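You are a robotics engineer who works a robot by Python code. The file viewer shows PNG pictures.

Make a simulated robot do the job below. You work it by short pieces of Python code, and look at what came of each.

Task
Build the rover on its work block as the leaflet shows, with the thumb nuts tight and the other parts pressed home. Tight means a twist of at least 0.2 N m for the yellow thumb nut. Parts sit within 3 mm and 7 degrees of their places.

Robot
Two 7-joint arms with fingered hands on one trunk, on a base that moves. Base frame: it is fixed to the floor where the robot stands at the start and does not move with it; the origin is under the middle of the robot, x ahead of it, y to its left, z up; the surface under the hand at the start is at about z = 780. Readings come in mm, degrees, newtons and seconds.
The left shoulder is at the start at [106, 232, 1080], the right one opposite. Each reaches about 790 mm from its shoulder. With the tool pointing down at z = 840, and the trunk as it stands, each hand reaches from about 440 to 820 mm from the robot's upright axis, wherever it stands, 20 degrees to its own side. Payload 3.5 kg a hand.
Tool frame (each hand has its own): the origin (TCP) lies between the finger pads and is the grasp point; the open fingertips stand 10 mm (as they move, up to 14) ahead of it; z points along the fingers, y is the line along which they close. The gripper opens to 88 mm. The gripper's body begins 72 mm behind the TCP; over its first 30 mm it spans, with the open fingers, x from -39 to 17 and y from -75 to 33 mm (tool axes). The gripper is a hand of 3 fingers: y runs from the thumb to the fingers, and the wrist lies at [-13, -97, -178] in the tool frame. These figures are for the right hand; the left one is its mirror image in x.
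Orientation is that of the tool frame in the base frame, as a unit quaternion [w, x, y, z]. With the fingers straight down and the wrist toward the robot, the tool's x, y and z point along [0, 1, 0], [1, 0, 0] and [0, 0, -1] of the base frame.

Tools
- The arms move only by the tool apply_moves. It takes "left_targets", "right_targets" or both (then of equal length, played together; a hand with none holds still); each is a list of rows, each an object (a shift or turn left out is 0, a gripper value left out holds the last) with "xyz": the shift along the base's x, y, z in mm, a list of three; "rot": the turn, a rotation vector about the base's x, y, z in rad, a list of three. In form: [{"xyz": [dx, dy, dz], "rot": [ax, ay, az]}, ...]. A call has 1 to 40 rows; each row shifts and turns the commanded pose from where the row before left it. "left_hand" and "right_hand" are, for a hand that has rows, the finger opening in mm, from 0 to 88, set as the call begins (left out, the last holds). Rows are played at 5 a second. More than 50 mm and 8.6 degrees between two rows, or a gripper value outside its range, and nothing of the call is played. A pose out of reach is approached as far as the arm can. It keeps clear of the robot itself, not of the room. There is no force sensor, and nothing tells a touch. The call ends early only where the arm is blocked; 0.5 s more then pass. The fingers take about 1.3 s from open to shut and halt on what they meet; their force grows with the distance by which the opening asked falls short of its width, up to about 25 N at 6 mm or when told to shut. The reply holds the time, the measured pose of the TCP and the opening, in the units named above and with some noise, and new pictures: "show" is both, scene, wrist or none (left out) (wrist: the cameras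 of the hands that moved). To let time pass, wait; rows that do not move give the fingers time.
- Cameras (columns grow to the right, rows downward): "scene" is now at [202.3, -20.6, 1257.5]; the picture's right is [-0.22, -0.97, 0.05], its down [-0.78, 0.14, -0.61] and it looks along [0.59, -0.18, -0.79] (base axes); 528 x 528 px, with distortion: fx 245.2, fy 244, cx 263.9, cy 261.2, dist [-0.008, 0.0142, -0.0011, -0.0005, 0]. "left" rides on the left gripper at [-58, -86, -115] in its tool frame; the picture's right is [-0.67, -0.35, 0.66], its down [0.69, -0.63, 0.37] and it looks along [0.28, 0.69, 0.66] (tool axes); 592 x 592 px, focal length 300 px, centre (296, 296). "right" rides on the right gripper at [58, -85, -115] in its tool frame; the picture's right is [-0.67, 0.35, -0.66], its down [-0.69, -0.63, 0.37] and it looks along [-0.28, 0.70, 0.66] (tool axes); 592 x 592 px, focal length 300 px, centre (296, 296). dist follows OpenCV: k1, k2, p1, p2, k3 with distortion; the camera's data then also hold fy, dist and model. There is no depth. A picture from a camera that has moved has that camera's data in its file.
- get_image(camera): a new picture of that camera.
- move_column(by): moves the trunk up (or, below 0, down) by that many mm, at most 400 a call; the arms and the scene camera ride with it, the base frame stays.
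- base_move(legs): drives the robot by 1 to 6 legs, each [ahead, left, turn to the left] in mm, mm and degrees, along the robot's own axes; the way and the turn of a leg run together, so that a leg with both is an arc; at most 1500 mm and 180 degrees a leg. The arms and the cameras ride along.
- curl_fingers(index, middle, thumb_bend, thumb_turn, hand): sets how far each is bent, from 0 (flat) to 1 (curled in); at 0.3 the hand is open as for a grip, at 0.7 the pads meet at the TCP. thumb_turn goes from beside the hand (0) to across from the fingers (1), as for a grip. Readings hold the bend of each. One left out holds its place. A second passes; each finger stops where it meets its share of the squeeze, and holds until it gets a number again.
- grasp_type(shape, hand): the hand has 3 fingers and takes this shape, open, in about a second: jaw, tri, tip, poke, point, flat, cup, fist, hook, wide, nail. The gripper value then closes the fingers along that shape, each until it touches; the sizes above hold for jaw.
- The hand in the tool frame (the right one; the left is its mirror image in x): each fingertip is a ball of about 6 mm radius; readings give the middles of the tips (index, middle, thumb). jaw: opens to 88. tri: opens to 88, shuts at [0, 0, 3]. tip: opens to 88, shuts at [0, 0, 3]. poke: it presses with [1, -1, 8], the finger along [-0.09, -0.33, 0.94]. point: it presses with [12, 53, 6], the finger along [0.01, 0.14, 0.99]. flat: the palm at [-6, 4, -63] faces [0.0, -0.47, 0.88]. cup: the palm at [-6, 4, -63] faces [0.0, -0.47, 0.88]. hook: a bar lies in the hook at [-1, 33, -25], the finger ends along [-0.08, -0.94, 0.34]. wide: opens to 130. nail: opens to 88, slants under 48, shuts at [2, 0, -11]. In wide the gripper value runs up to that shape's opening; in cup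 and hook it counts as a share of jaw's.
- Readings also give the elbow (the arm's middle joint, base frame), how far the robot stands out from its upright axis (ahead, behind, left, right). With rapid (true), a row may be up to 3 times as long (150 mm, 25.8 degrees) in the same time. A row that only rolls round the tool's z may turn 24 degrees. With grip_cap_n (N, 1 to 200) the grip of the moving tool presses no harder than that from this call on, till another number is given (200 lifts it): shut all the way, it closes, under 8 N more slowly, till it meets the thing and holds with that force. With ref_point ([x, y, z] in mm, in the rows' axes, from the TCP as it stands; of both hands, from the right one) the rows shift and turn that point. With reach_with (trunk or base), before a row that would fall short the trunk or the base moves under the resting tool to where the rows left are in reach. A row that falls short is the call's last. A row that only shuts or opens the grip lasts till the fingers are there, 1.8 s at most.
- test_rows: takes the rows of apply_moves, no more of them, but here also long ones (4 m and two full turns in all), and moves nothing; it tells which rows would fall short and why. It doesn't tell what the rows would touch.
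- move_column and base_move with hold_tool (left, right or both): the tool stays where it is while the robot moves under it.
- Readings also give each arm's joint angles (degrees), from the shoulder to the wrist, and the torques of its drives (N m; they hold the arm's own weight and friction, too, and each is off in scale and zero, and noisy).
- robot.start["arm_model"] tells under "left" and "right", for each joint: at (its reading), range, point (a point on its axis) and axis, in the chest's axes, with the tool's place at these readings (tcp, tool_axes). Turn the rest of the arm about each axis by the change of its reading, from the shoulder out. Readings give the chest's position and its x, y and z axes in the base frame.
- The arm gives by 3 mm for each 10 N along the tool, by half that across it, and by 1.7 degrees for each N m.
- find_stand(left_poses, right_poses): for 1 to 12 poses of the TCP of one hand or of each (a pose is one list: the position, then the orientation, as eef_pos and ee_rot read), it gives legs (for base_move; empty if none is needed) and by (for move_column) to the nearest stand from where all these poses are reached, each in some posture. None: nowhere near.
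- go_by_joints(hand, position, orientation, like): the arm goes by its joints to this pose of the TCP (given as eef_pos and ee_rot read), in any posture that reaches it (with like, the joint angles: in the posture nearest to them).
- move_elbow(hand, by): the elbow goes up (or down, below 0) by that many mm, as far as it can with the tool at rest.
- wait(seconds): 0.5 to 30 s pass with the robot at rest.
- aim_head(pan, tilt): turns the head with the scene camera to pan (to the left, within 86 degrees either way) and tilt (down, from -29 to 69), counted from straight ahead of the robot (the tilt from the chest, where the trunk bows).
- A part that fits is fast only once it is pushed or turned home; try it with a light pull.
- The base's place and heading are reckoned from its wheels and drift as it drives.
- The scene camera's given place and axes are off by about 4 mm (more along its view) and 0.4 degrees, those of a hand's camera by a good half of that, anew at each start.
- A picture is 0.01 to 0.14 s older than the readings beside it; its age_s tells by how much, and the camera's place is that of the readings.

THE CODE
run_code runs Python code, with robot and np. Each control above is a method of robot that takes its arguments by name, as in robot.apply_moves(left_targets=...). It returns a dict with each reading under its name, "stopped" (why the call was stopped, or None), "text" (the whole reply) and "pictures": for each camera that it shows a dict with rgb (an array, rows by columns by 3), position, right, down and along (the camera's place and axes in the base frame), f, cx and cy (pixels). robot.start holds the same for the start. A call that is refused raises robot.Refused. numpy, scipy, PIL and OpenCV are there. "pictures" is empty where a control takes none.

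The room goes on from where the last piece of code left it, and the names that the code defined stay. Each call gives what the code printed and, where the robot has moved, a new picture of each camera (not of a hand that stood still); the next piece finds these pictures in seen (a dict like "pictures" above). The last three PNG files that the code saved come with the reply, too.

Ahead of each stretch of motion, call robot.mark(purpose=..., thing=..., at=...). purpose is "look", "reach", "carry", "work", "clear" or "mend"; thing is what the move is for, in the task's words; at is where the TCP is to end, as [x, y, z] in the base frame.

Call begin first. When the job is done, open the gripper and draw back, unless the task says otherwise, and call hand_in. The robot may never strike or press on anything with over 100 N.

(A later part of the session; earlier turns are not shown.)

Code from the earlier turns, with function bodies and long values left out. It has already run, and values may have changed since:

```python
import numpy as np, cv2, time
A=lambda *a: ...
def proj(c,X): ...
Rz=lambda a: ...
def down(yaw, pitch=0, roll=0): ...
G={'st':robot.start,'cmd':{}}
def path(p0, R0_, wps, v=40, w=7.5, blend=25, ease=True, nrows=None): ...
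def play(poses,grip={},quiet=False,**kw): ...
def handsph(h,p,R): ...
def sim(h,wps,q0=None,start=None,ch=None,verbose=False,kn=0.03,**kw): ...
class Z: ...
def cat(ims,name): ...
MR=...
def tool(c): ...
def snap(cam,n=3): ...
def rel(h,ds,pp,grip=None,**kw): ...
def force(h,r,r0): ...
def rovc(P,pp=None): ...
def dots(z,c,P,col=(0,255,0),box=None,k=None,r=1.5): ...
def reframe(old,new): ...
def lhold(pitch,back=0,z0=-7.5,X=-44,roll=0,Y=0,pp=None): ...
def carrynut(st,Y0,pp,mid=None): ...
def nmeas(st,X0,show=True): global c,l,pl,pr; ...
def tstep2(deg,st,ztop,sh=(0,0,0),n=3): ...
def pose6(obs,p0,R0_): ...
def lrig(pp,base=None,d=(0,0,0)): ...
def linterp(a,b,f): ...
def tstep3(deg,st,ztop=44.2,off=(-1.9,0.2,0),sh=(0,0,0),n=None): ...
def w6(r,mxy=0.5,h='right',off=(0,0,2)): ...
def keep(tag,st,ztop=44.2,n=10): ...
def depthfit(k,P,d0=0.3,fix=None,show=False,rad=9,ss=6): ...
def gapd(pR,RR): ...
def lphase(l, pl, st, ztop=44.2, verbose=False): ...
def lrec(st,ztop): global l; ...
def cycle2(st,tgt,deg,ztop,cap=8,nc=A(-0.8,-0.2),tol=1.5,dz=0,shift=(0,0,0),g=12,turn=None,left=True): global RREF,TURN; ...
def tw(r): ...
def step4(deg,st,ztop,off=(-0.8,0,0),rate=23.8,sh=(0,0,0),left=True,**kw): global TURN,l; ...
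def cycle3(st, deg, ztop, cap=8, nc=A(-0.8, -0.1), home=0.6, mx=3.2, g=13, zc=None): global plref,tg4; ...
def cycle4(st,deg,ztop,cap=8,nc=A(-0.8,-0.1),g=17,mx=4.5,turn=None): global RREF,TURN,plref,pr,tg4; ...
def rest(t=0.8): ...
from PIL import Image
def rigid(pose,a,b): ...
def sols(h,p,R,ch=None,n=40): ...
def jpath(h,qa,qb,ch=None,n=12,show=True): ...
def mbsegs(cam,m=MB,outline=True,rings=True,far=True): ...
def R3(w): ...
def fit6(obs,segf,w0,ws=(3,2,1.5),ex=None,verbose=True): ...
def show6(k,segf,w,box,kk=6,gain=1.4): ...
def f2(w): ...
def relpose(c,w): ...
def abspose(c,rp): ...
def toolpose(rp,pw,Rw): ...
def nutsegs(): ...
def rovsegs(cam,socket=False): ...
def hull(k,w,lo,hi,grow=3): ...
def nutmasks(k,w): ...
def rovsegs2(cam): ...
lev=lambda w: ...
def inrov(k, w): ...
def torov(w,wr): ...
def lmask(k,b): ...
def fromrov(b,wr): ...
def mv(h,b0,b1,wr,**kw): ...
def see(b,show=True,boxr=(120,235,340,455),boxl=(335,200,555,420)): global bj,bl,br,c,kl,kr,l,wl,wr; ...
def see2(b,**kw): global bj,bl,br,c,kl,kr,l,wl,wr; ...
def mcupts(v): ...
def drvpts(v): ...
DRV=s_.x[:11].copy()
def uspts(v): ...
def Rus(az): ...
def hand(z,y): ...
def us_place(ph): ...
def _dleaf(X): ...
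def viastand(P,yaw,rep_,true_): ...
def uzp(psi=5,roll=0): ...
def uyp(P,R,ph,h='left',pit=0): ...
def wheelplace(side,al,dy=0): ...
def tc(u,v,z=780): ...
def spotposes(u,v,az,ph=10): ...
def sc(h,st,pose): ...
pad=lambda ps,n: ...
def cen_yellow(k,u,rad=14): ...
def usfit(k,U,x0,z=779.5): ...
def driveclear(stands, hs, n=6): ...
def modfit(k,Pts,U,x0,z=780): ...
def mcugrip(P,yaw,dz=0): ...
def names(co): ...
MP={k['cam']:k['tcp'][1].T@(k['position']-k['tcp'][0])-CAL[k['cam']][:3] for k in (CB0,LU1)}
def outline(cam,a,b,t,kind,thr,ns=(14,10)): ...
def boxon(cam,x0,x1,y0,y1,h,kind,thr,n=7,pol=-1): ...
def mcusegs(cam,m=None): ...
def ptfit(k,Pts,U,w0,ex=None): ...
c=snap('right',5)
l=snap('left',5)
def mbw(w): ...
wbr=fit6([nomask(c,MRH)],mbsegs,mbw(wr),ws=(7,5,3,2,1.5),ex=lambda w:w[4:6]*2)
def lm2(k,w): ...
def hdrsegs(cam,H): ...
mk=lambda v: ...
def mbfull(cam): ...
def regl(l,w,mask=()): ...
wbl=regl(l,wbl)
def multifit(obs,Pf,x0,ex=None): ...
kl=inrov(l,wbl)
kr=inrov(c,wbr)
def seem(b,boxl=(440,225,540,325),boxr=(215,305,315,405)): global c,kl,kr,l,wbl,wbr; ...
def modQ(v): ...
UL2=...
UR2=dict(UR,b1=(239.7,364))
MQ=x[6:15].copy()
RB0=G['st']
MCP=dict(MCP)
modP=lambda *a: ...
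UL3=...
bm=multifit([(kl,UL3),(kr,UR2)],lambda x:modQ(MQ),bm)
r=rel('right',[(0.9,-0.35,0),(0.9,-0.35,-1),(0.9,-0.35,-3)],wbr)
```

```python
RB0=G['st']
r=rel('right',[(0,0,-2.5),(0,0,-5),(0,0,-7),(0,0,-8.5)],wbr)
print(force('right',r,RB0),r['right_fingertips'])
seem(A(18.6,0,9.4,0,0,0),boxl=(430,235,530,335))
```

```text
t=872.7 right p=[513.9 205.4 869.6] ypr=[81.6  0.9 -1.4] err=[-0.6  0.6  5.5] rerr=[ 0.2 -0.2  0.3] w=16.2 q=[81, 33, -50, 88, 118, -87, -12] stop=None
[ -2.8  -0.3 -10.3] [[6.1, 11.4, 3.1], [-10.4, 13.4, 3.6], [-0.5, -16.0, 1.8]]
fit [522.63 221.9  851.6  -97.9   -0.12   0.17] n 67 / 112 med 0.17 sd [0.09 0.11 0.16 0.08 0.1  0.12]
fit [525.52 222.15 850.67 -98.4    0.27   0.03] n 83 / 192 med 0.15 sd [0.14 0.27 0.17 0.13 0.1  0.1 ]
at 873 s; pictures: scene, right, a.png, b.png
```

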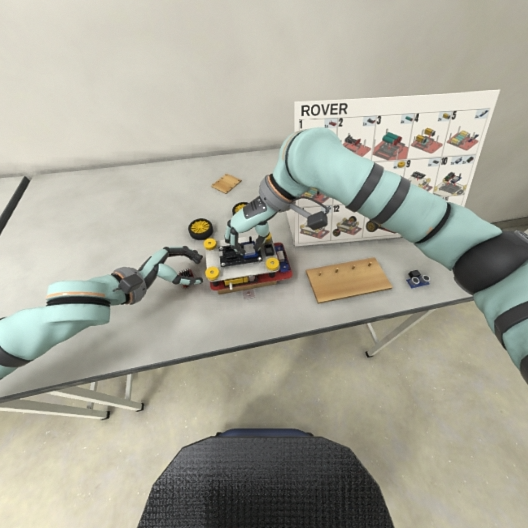

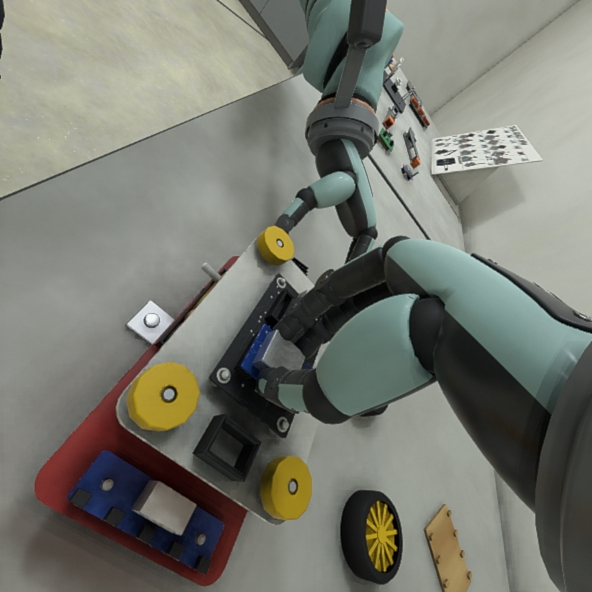

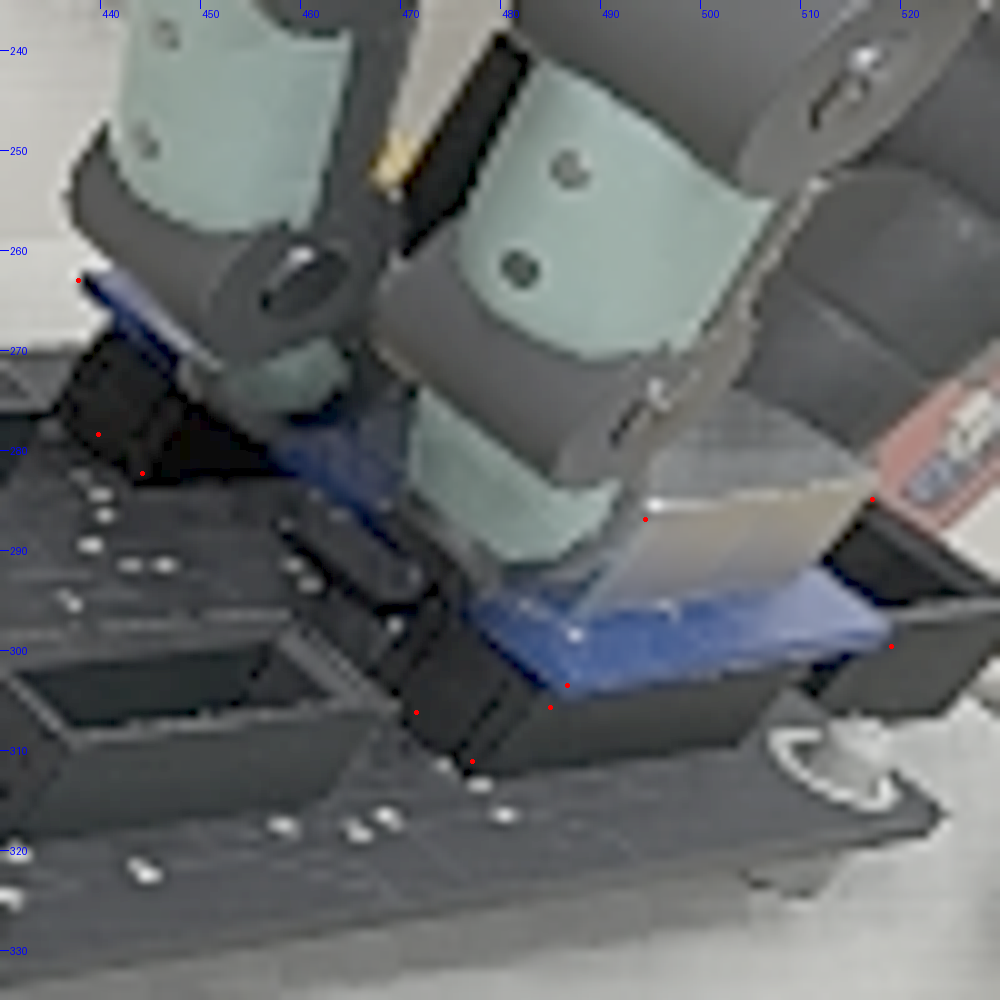

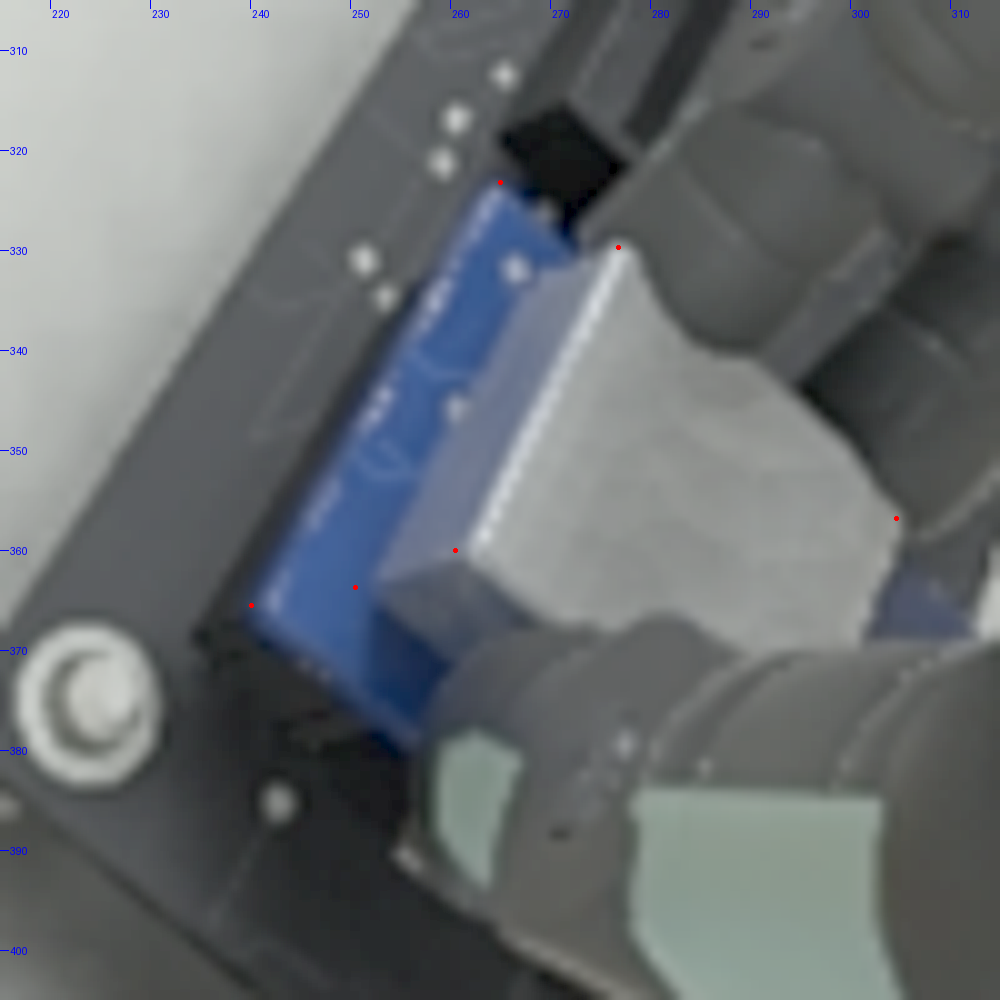

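```python
LA=l
r=rel('right',[(0,0,-1.5),(0,0,-3)],wbr)
print(force('right',r,RB0),r['right_fingertips'])
seem(A(18.6,0,9.4,0,0,0),boxl=(430,235,530,335))
cat([Z(LA,(470,280,530,325),14,1.8).im,Z(l,(470,280,530,325),14,1.8).im],'b.png')
```

```text
t=873.4 right p=[513.9 205.6 869.4] ypr=[81.5  1.  -1.3] err=[-0.7  0.8  8.3] rerr=[ 0.3 -0.2  0.2] w=17.0 q=[80, 33, -50, 88, 118, -87, -12] stop=None
[ -1.8  -1.6 -17.2] [[4.7, 10.4, 2.3], [-10.4, 13.4, 3.6], [-0.9, -16.3, 2.1]]
fit [522.58 221.92 851.63 -97.88  -0.1    0.17] n 66 / 112 med 0.13 sd [0.09 0.11 0.16 0.08 0.1  0.12]
fit [525.38 222.37 850.88 -98.39   0.22  -0.  ] n 85 / 192 med 0.15 sd [0.15 0.28 0.18 0.13 0.11 0.1 ]
at 873 s; pictures: scene, a.png, b.png
```

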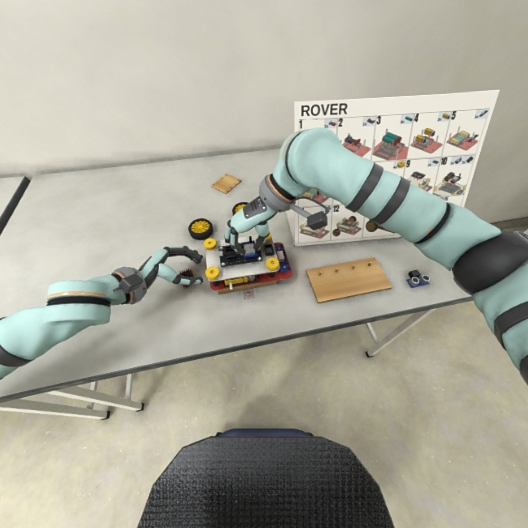

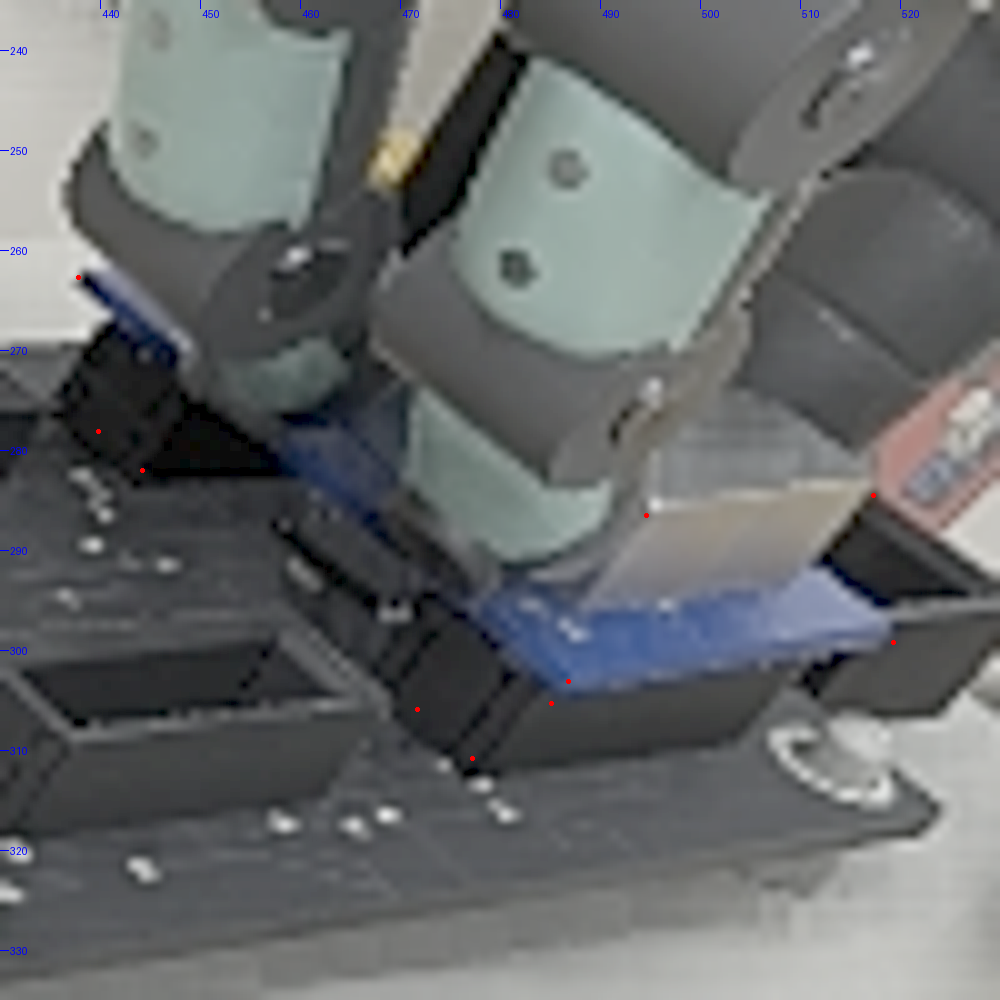

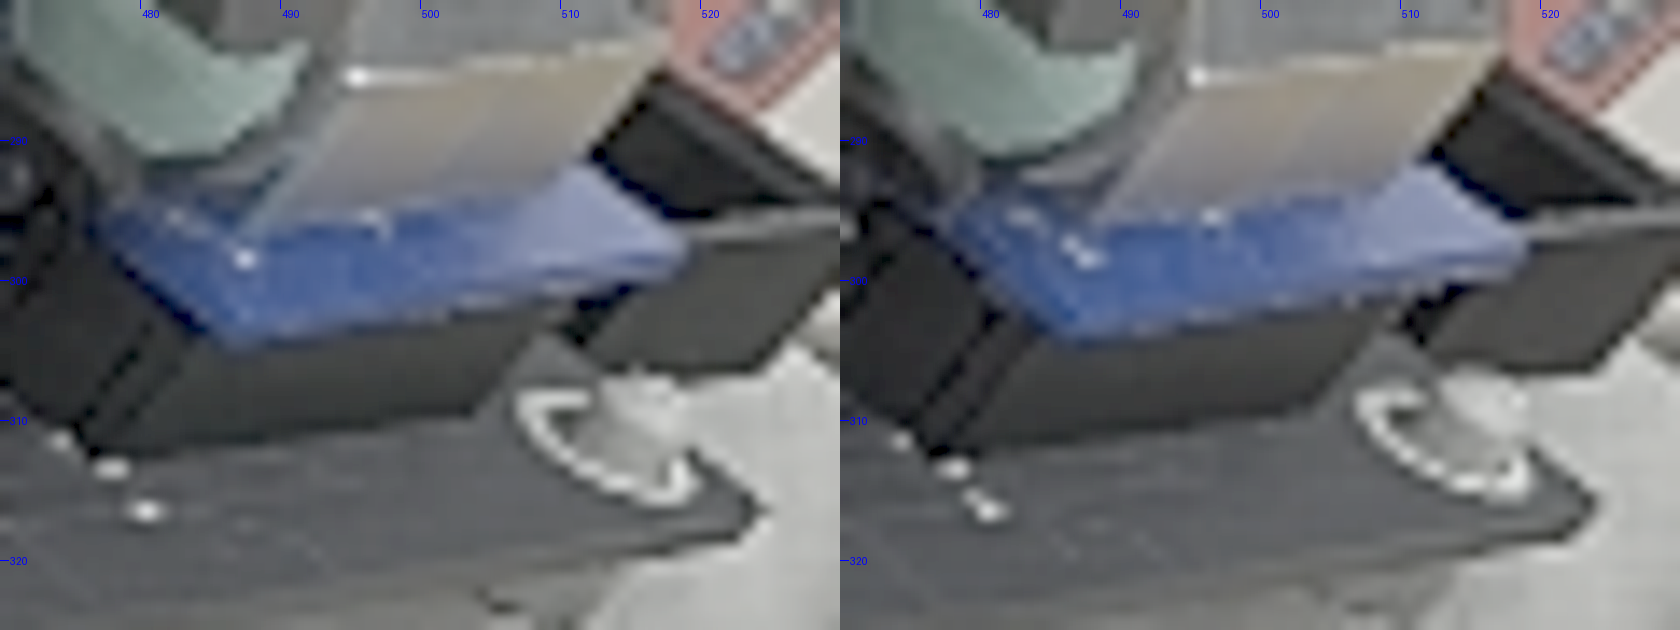

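```python
LA=l
r=rel('right',[(0,0,4),(0,0,7.5),(0,0,8.8)],wbr)
print(force('right',r,RB0),r['right_fingertips'])
seem(A(18.6,0,9.4,0,0,0),boxl=(430,235,530,335))
cat([Z(LA,(470,280,530,325),14,1.8).im,Z(l,(470,280,530,325),14,1.8).im],'b.png')
```

```text
t=874.3 right p=[514.8 205.7 870.2] ypr=[81.7  0.7 -1.1] err=[0.3 0.9 0.3] rerr=[0.  0.1 0.4] w=15.7 q=[81, 33, -50, 88, 118, -87, -12] stop=None
[ 3.2 -0.   0.2] [[4.8, 12.0, 3.4], [-10.4, 13.4, 3.6], [0.3, -15.2, 1.8]]
fit [523.31 222.66 851.22 -97.81  -0.16   0.19] n 65 / 112 med 0.15 sd [0.09 0.11 0.17 0.08 0.1  0.12]
fit [524.92 223.02 849.89 -98.09   0.33   0.1 ] n 91 / 192 med 0.17 sd [0.12 0.26 0.15 0.13 0.09 0.1 ]
at 874 s; pictures: scene, a.png, b.png
```

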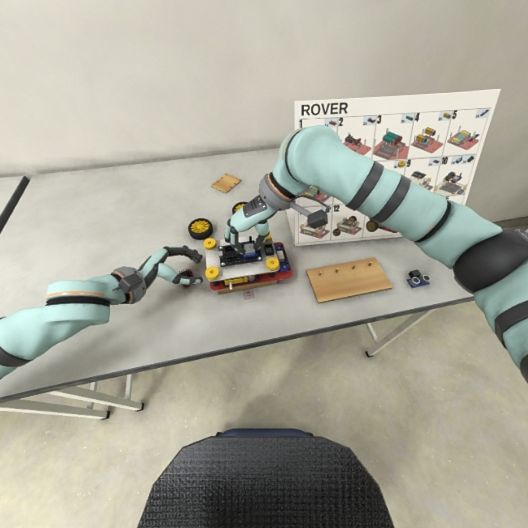

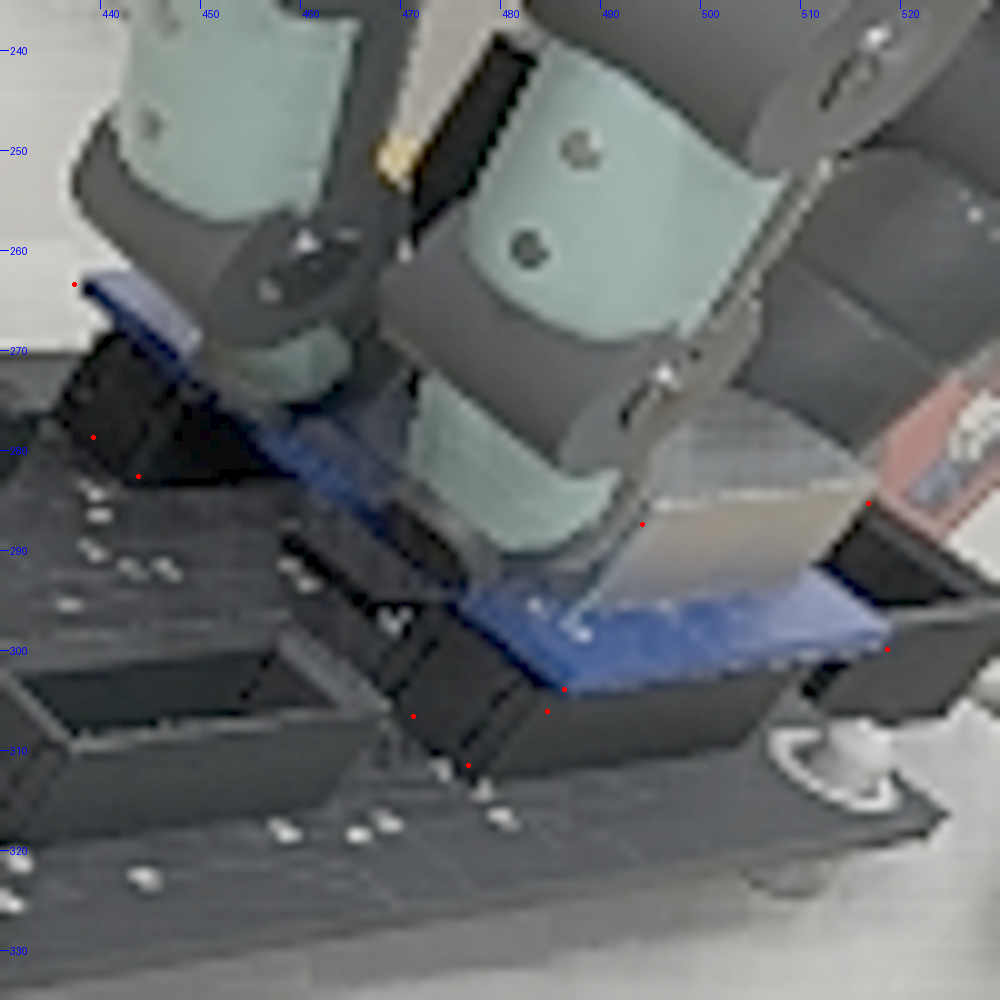

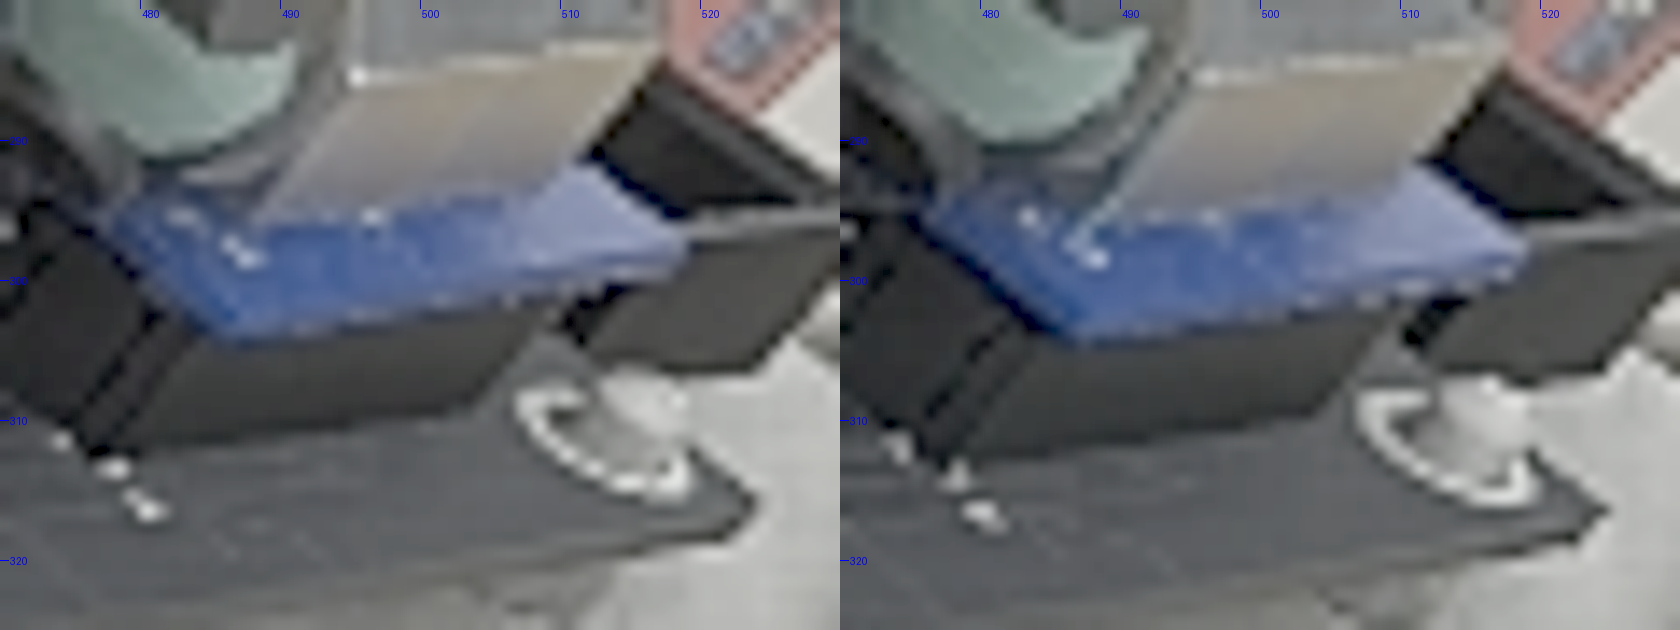

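```python
LA2=l
r=rel('right',[(0,0,1.0),(0,0,1.8)],wbr)
print(force('right',r,RB0),r['right_fingertips'])
seem(A(18.6,0,9.4,0,0,0),boxl=(430,235,530,335))
cat([Z(LA2,(470,280,530,325),14,1.8).im,Z(l,(470,280,530,325),14,1.8).im],'b.png')
```

```text
t=875.2 right p=[514.9 205.9 870.7] ypr=[81.6  0.6 -1.2] err=[ 0.4  1.1 -1. ] rerr=[-0.1  0.   0.3] w=15.4 q=[81, 33, -50, 88, 118, -87, -11] stop=None
[-0.3  0.3  4.4] [[4.8, 12.0, 3.4], [-10.4, 13.4, 3.6], [0.3, -15.2, 1.8]]
fit [523.57 223.12 851.31 -97.7   -0.21   0.19] n 66 / 112 med 0.14 sd [0.09 0.11 0.16 0.08 0.1  0.12]
fit [525.09 223.53 850.22 -97.94   0.27   0.04] n 87 / 192 med 0.16 sd [0.13 0.26 0.16 0.13 0.1  0.1 ]
at 875 s; pictures: scene, a.png, b.png
```

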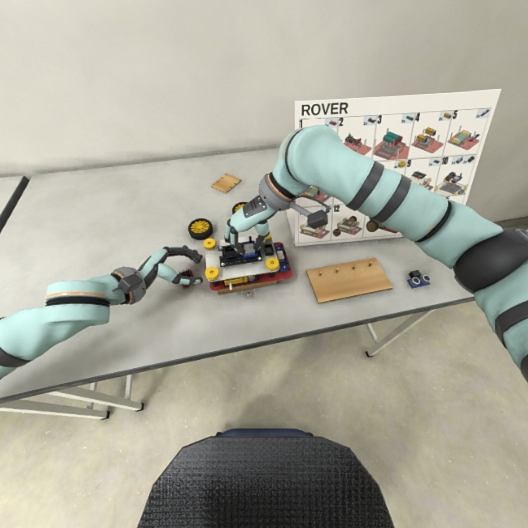

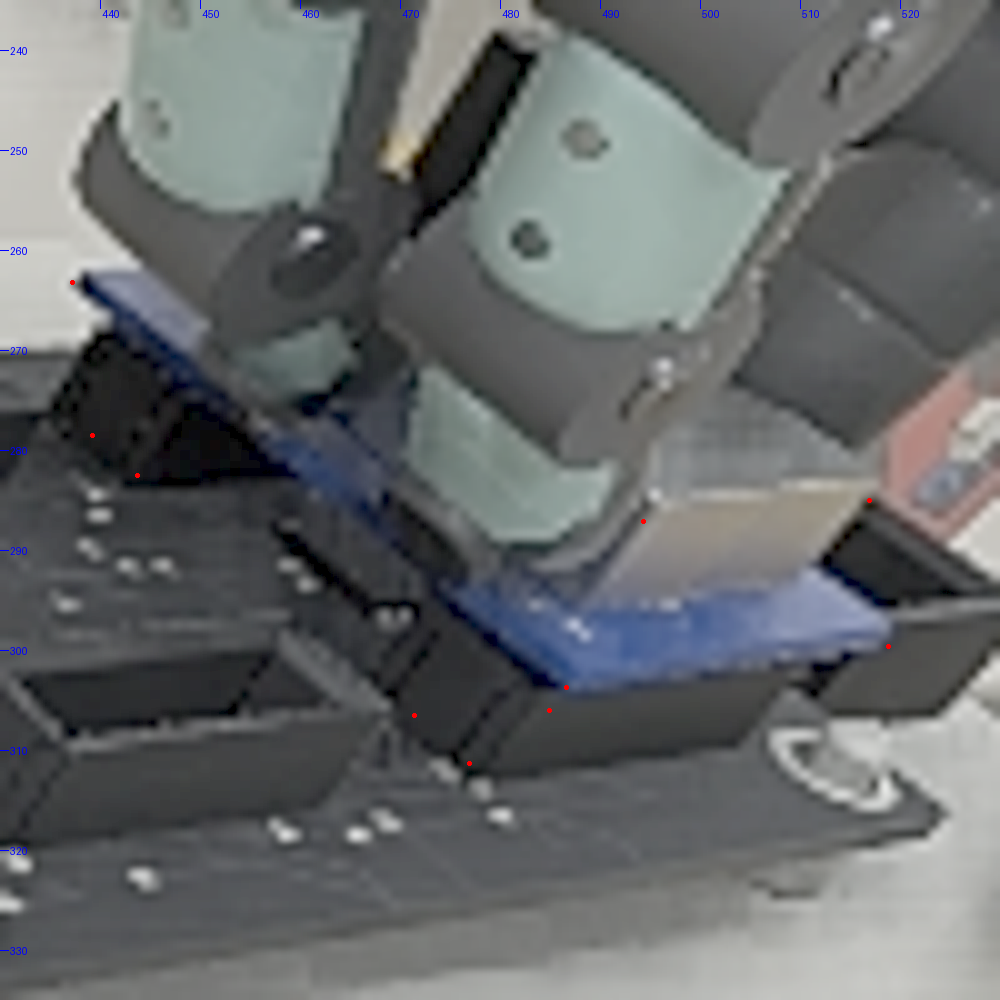

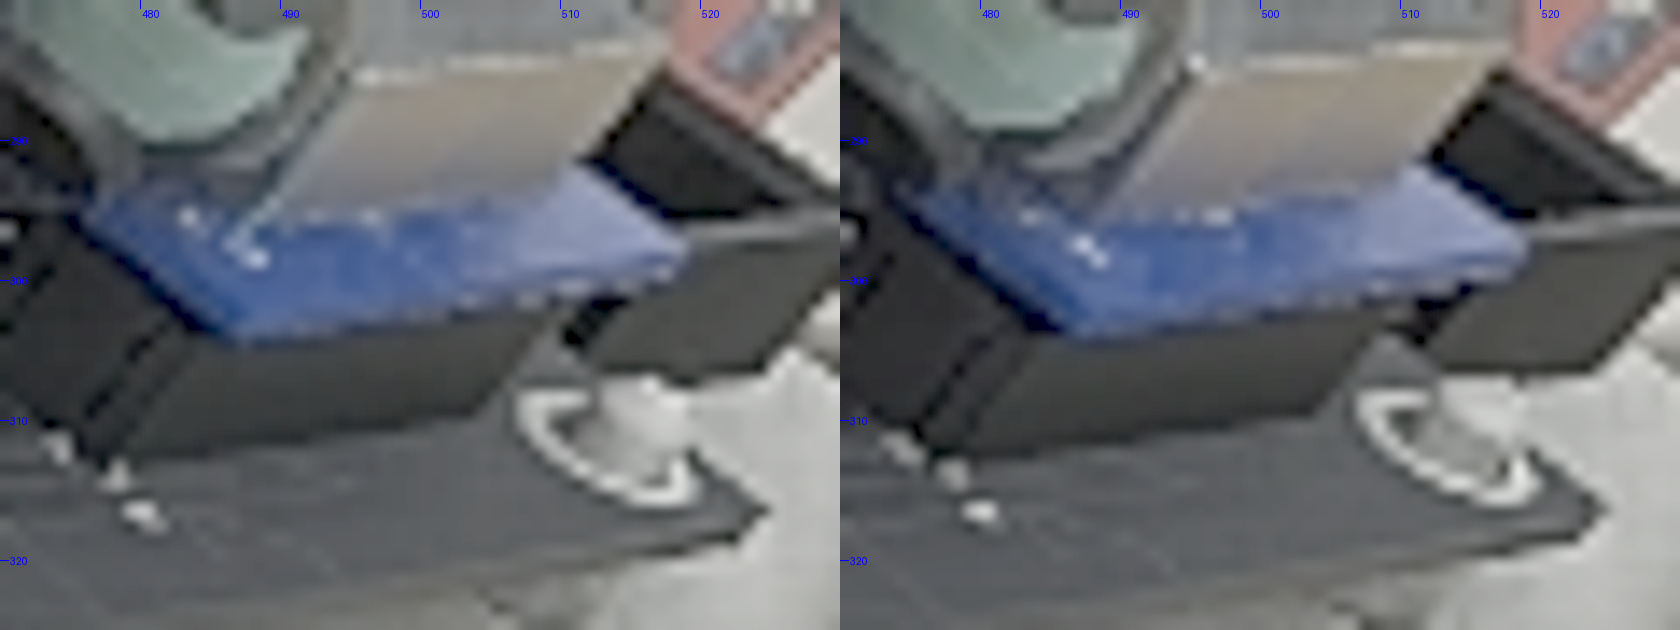

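```python
wr=np.r_[wbr[:3]-Rz(wbr[3])@A(-0.6,0.3,41.3),wbr[3],0,0];wl=np.r_[wbl[:3]-Rz(wbl[3])@A(-0.6,0.3,41.3),wbl[3],0,0];print(wr,wl)
# driver: position relative to the rover is known from before
dr_=Rz(99.5)@(A(523.7,321,779)-A(499.3,204.2,809.5));PDv=wl[:3]+Rz(wl[3])@dr_;YD=wl[3]+(-84.4+99.8);print(dr_,PDv,YD)
DP=drvpts(DRV)
z=Z(l,(195,370,275,450),10,1.8);dots(z,l,A([PDv+Rz(YD)@A(v) for v in DP.values()]),(0,255,255),box=(195,370),k=10,r=2);z.save('a.png')
def drvgrip(P,yaw,dz=0): R=down(yaw);return P+Rz(yaw)@A(0,5.8,9.1+10.5+dz)-R[:,0]*1.9,R
pgl,Rgl=drvgrip(PDv,YD)
pObs=rovc((95,-80,58),wr[:4]);RObs=down(wr[3]+135,10)
pc,Rc=G['cmd']['right'];pl_,Rl_=G['cmd']['left']
wpr=[(pc+A(0,0,35),Rc),(pObs+A(15,30,25),linterp((pc,Rc),(pc,RObs),0.7)[1]),(pObs,RObs)];qR=sim('right',wpr)
wpl=[(pl_+Rz(wl[3])@A(-22,0,32),linterp((pl_,Rl_),(pgl,Rgl),0.45)[1]),(pgl+A(0,0,48),Rgl)];qL=sim('left',wpl)
pPl,RPl=drvgrip(rovc((-17.5,0.3,41.3),wl[:4]),wl[3]);sim('left',wpl+[(pgl,Rgl),(pgl+A(0,0,90),Rgl),(pPl+A(0,0,25),RPl),(pPl,RPl)])
SR=handsph('right',pObs,RObs);SL=handsph('left',pPl,RPl);print('gap',min(np.linalg.norm(a-b_)-r1-r2 for a,r1 in SR for b_,r2 in SL))
def camat(h,p,R):
    M=R@MR[h];d=dict(c);d['position']=p+R@MP[h];d['right'],d['down'],d['along']=M.T;return d
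print(proj(camat('right',pObs,RObs),A([rovc(P,wr[:4]) for P in ((-31,-20,50),(-3,-20,50),(-3,20,50),(-17,-16,43))])).round())
```

```text
[523.19 222.57 810.01 -97.7    0.     0.  ] [524.71 222.97 808.92 -97.94   0.     0.  ]
[-119.23    4.79  -30.5 ] [545.92 340.4  778.42] -82.53959843050981
sim right rows 9 ok True clear leaf/wall/table [141. 455. 133.] jointmargin 13 q [ 63.  58. -47. 131.  77. -69.  46.] elbow [ 175. -178.  974.]
sim left rows 14 ok True clear leaf/wall/table [234. 458.  55.] jointmargin 16 q [ 67.  75. -54. 115. 107. -60.   5.] elbow [ 444.  705. 1040.]
sim left rows 21 ok True clear leaf/wall/table [154. 437.  55.] jointmargin 16 q [ 78.  56. -55. 105. 113. -72.   1.] elbow [ 488.  611. 1019.]
gap 60.32373525817766
[[280. 207.]
 [290. 234.]
 [319. 245.]
 [283. 227.]]
at 875 s; pictures: a.png
```

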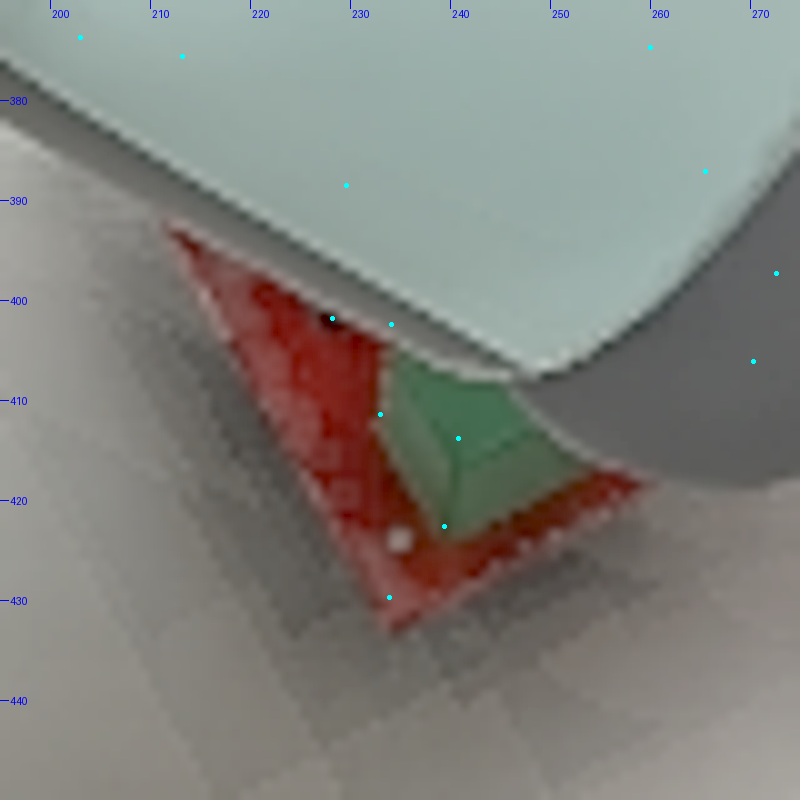

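```python
pObs=rovc((82,-65,62),wr[:4])
wpr=[(pc+A(0,0,35),Rc),(pObs+A(8,20,22),linterp((pc,Rc),(pc,RObs),0.7)[1]),(pObs,RObs)];qR=sim('right',wpr)
psr=[(pc+A(0,0,-1.8),Rc)]*3+path(pc+A(0,0,-1.8),Rc,wpr,v=22,w=7);psl=path(pl_,Rl_,wpl,v=25,w=7.5)
robot.mark(purpose='reach',thing='motor driver module',at=list(map(float,pgl.round(0))))
r=play({'left':psl,'right':psr},{'left':33,'right':31})
c=snap('right',5);l=snap('left',5);LD1=l;CO1=c
u=proj(l,PDv+A(0,0,12));box=(int(u[0])-55,int(u[1])-55,int(u[0])+55,int(u[1])+55);z=Z(l,box,10,1.6);dots(z,l,A([PDv+Rz(YD)@A(v) for v in DP.values()]),(0,255,255),box=box[:2],k=10,r=2);z.save('a.png')
Z(c,(200,160,400,340),6,1.5).save('b.png')
```

```text
sim right rows 9 ok True clear leaf/wall/table [141. 455. 137.] jointmargin 17 q [ 66.  55. -48. 127.  77. -70.  46.] elbow [ 193. -167.  974.]
t=878.9 left p=[548.6 341.8 847.2] ypr=[-82.7   0.2   0. ] err=[-1.2  0.9  1.1] rerr=[-0.1 -0.1 -0.1] w=33.7 q=[72, 78, -61, 116, 108, -55, 3] stop=None
t=878.9 right p=[446.8 149.6 871.6] ypr=[37.4  9.9  0.1] err=[-1.  -0.4 -0.4] rerr=[0.  0.2 0.2] w=30.8 q=[64, 54, -46, 127, 78, -73, 46] stop=None
at 879 s; pictures: scene, right, left, a.png, b.png
```

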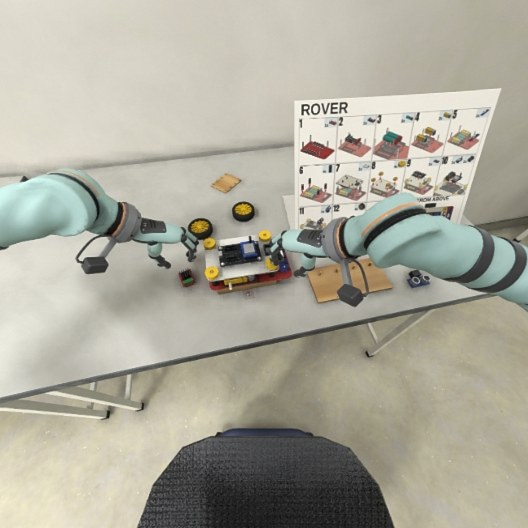

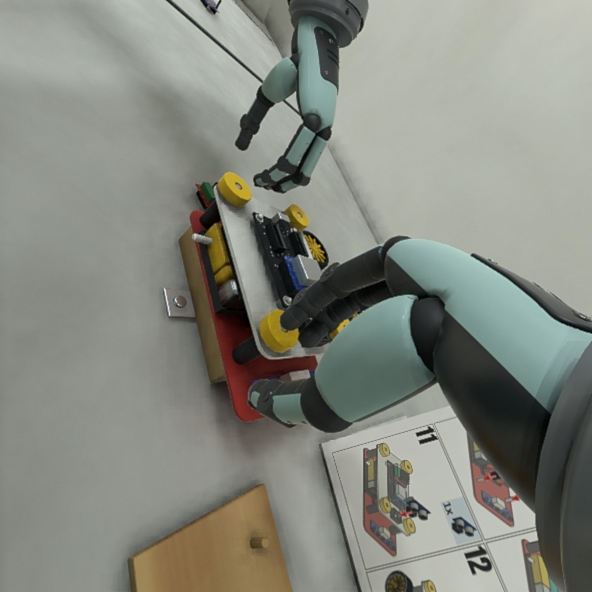

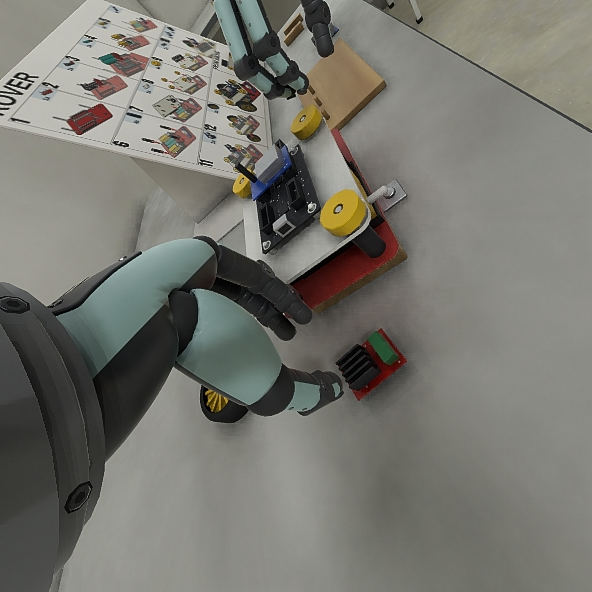

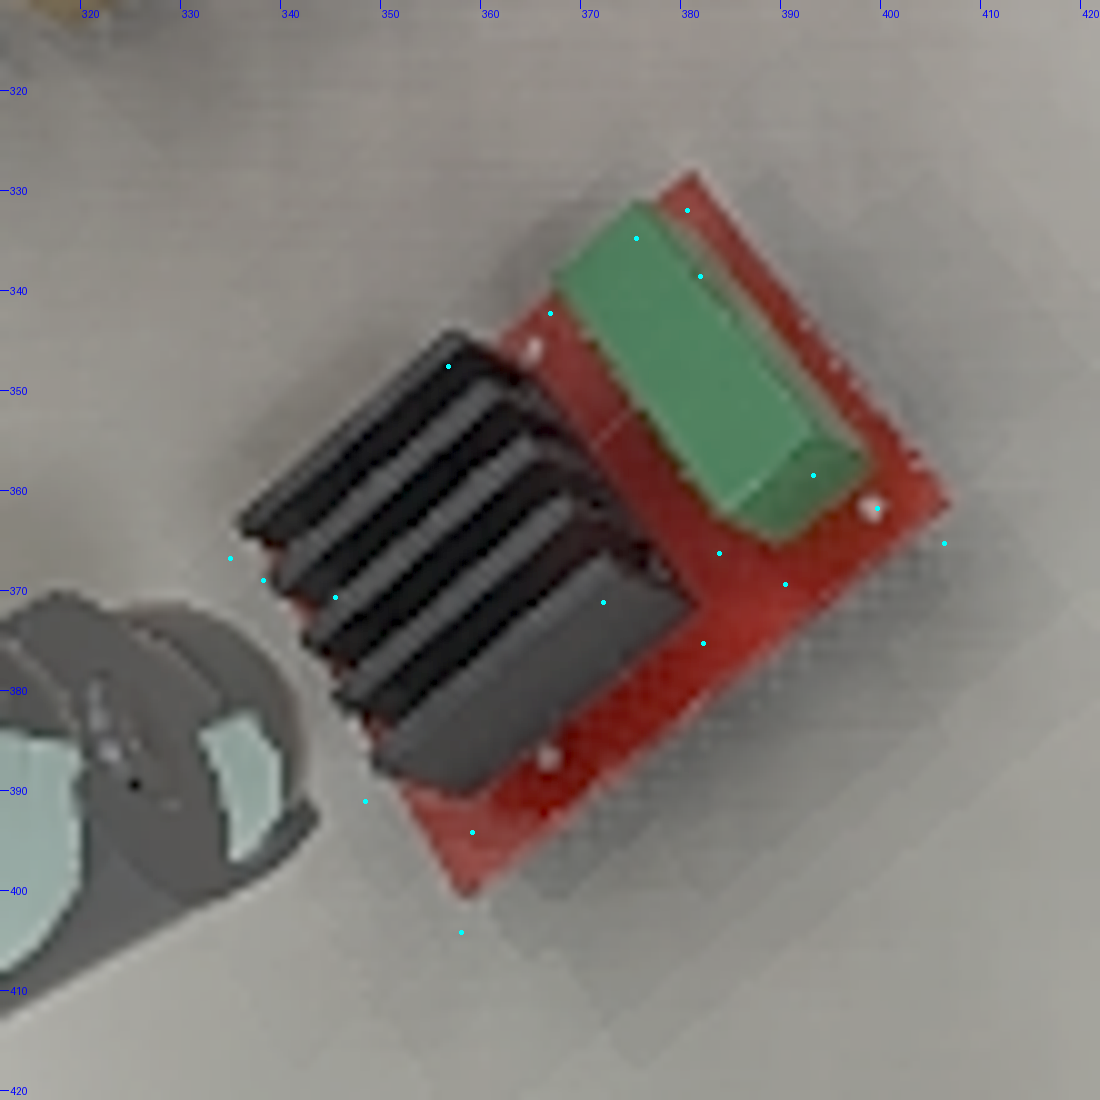

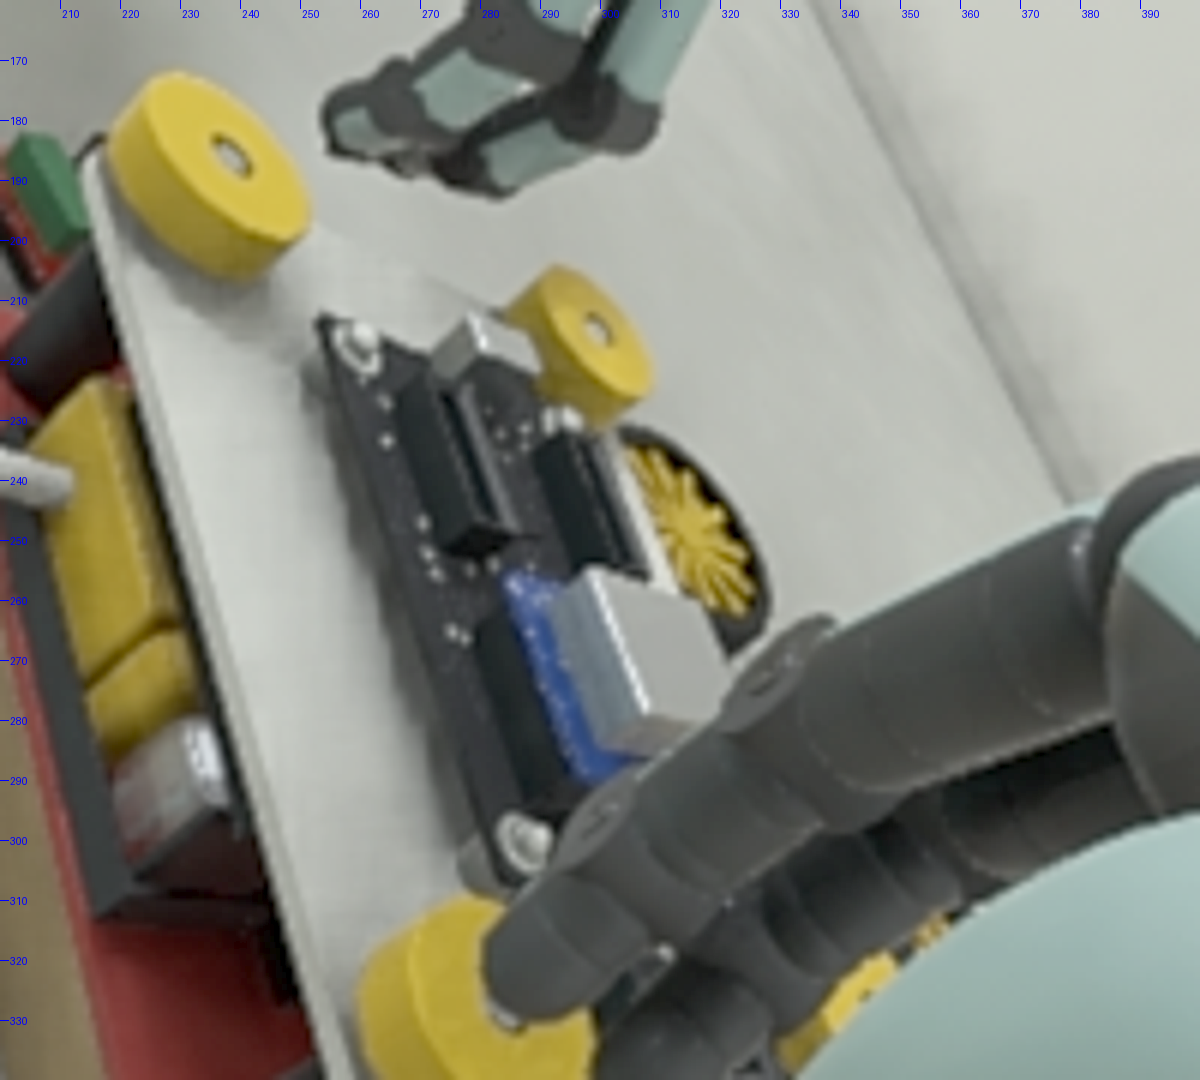

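```python
import inspect
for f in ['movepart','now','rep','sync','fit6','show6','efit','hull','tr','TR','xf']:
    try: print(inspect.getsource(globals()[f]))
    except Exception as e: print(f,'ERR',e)
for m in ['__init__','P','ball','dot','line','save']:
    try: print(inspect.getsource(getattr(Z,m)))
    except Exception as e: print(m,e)
U={'bnf':(381.3,328),'bnr':(407,361),'bfr':(358.6,401),'hnf':(357,344),'hff':(335.5,363),'gnr':(393.5,354.3),'gfr':(384,362),'hnr0':(382,371.3),'hfr0':(359,390.5)}
x=modfit(LD1,DP,U,A(545.9,340.4,-82.5),z=778.4)
x=ptfit(LD1,DP,U,A(545.9,340.4,778.4,-82.5,0,0),ex=lambda w:w[4:6]*3)
print(tool(LD1)[0])
```

```text
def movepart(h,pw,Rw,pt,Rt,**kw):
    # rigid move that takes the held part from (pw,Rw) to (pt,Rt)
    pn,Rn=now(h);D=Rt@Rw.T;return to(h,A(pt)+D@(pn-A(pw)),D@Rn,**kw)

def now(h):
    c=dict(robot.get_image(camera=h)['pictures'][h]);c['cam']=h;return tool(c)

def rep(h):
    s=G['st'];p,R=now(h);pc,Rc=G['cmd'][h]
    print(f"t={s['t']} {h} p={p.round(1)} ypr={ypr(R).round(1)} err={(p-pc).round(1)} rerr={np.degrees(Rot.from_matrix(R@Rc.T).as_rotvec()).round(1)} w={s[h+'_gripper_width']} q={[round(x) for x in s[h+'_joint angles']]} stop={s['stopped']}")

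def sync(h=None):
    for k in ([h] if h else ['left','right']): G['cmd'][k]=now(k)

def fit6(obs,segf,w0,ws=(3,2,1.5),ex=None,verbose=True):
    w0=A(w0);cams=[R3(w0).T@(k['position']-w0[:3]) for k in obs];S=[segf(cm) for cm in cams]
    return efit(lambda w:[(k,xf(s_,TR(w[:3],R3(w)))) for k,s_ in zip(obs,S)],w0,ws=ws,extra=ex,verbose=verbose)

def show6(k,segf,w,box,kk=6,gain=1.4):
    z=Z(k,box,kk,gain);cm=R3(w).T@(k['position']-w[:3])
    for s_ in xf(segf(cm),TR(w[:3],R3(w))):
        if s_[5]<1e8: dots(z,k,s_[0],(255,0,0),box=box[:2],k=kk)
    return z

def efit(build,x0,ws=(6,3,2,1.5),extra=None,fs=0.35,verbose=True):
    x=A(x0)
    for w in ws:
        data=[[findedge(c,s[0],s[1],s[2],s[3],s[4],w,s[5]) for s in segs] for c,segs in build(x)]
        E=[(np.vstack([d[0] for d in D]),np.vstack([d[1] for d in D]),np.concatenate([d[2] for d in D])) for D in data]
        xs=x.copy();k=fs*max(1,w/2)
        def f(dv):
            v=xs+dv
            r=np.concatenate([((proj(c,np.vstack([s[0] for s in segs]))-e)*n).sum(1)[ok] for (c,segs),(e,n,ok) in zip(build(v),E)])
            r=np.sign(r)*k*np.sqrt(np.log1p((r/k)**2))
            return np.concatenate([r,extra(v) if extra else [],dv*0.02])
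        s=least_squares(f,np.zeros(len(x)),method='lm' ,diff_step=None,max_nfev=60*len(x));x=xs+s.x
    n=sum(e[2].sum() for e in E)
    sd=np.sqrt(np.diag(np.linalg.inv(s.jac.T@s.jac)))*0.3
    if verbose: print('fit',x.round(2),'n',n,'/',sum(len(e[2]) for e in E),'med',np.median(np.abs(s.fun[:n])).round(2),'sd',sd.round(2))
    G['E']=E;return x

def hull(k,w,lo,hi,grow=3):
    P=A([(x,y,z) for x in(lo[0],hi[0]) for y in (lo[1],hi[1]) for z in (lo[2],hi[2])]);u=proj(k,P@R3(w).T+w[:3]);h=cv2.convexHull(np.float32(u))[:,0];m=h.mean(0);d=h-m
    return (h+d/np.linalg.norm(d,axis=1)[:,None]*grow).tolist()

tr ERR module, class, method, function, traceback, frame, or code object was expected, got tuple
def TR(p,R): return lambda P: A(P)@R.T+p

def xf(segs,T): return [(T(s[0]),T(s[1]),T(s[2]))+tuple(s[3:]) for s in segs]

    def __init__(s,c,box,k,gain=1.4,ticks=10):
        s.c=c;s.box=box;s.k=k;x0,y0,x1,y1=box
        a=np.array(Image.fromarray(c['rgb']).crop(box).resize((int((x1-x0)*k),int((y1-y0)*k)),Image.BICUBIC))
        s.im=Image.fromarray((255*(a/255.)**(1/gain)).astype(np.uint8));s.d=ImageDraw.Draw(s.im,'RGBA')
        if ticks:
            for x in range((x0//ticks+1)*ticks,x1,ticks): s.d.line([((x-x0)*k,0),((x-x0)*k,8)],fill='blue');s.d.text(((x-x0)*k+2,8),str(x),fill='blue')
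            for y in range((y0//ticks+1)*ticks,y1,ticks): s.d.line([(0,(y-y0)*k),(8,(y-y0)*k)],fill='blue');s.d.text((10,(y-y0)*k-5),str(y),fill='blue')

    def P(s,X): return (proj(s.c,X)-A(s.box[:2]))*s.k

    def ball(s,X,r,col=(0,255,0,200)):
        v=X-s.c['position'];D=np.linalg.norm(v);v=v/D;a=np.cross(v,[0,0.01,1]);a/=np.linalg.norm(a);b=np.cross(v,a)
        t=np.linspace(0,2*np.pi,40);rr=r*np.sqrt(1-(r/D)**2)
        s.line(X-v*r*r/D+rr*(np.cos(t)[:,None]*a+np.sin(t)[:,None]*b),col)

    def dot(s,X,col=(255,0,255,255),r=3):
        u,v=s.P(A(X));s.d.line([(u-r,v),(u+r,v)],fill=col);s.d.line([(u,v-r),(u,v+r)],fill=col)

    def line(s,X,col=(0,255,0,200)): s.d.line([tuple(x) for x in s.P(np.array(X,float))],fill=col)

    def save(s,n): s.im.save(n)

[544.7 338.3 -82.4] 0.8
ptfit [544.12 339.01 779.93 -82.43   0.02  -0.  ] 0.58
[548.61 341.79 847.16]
at 879 s; pictures: none, as the robot has not moved
```

```python
PDv=A(544.4,338.7,779.2);YD=-82.4
l=snap('left');box=(290,270,450,430)
z=Z(l,box,6,1.5)
wd=np.r_[PDv,YD,0,0]
for n,p in DP.items(): z.dot(wd[:3]+R3(wd)@A(p))
pg,Rg=drvgrip(PDv,YD);print(pg,Rg.round(2))
t=A(l['st']['left_fingertips']);print(t)
for tt in t: z.ball(pg+Rg@tt,6)
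z.save('a.png')
Image.fromarray(l['rgb']).save('b.png')
```

```text
[548.27 339.22 798.8 ] [[ 0.99  0.13  0.  ]
 [ 0.13 -0.99  0.  ]
 [ 0.    0.   -1.  ]]
[[ -4.7  21.8   2.9]
 [  8.8  21.9   2.9]
 [  0.  -22.9   1.9]]
at 879 s; pictures: a.png, b.png
```

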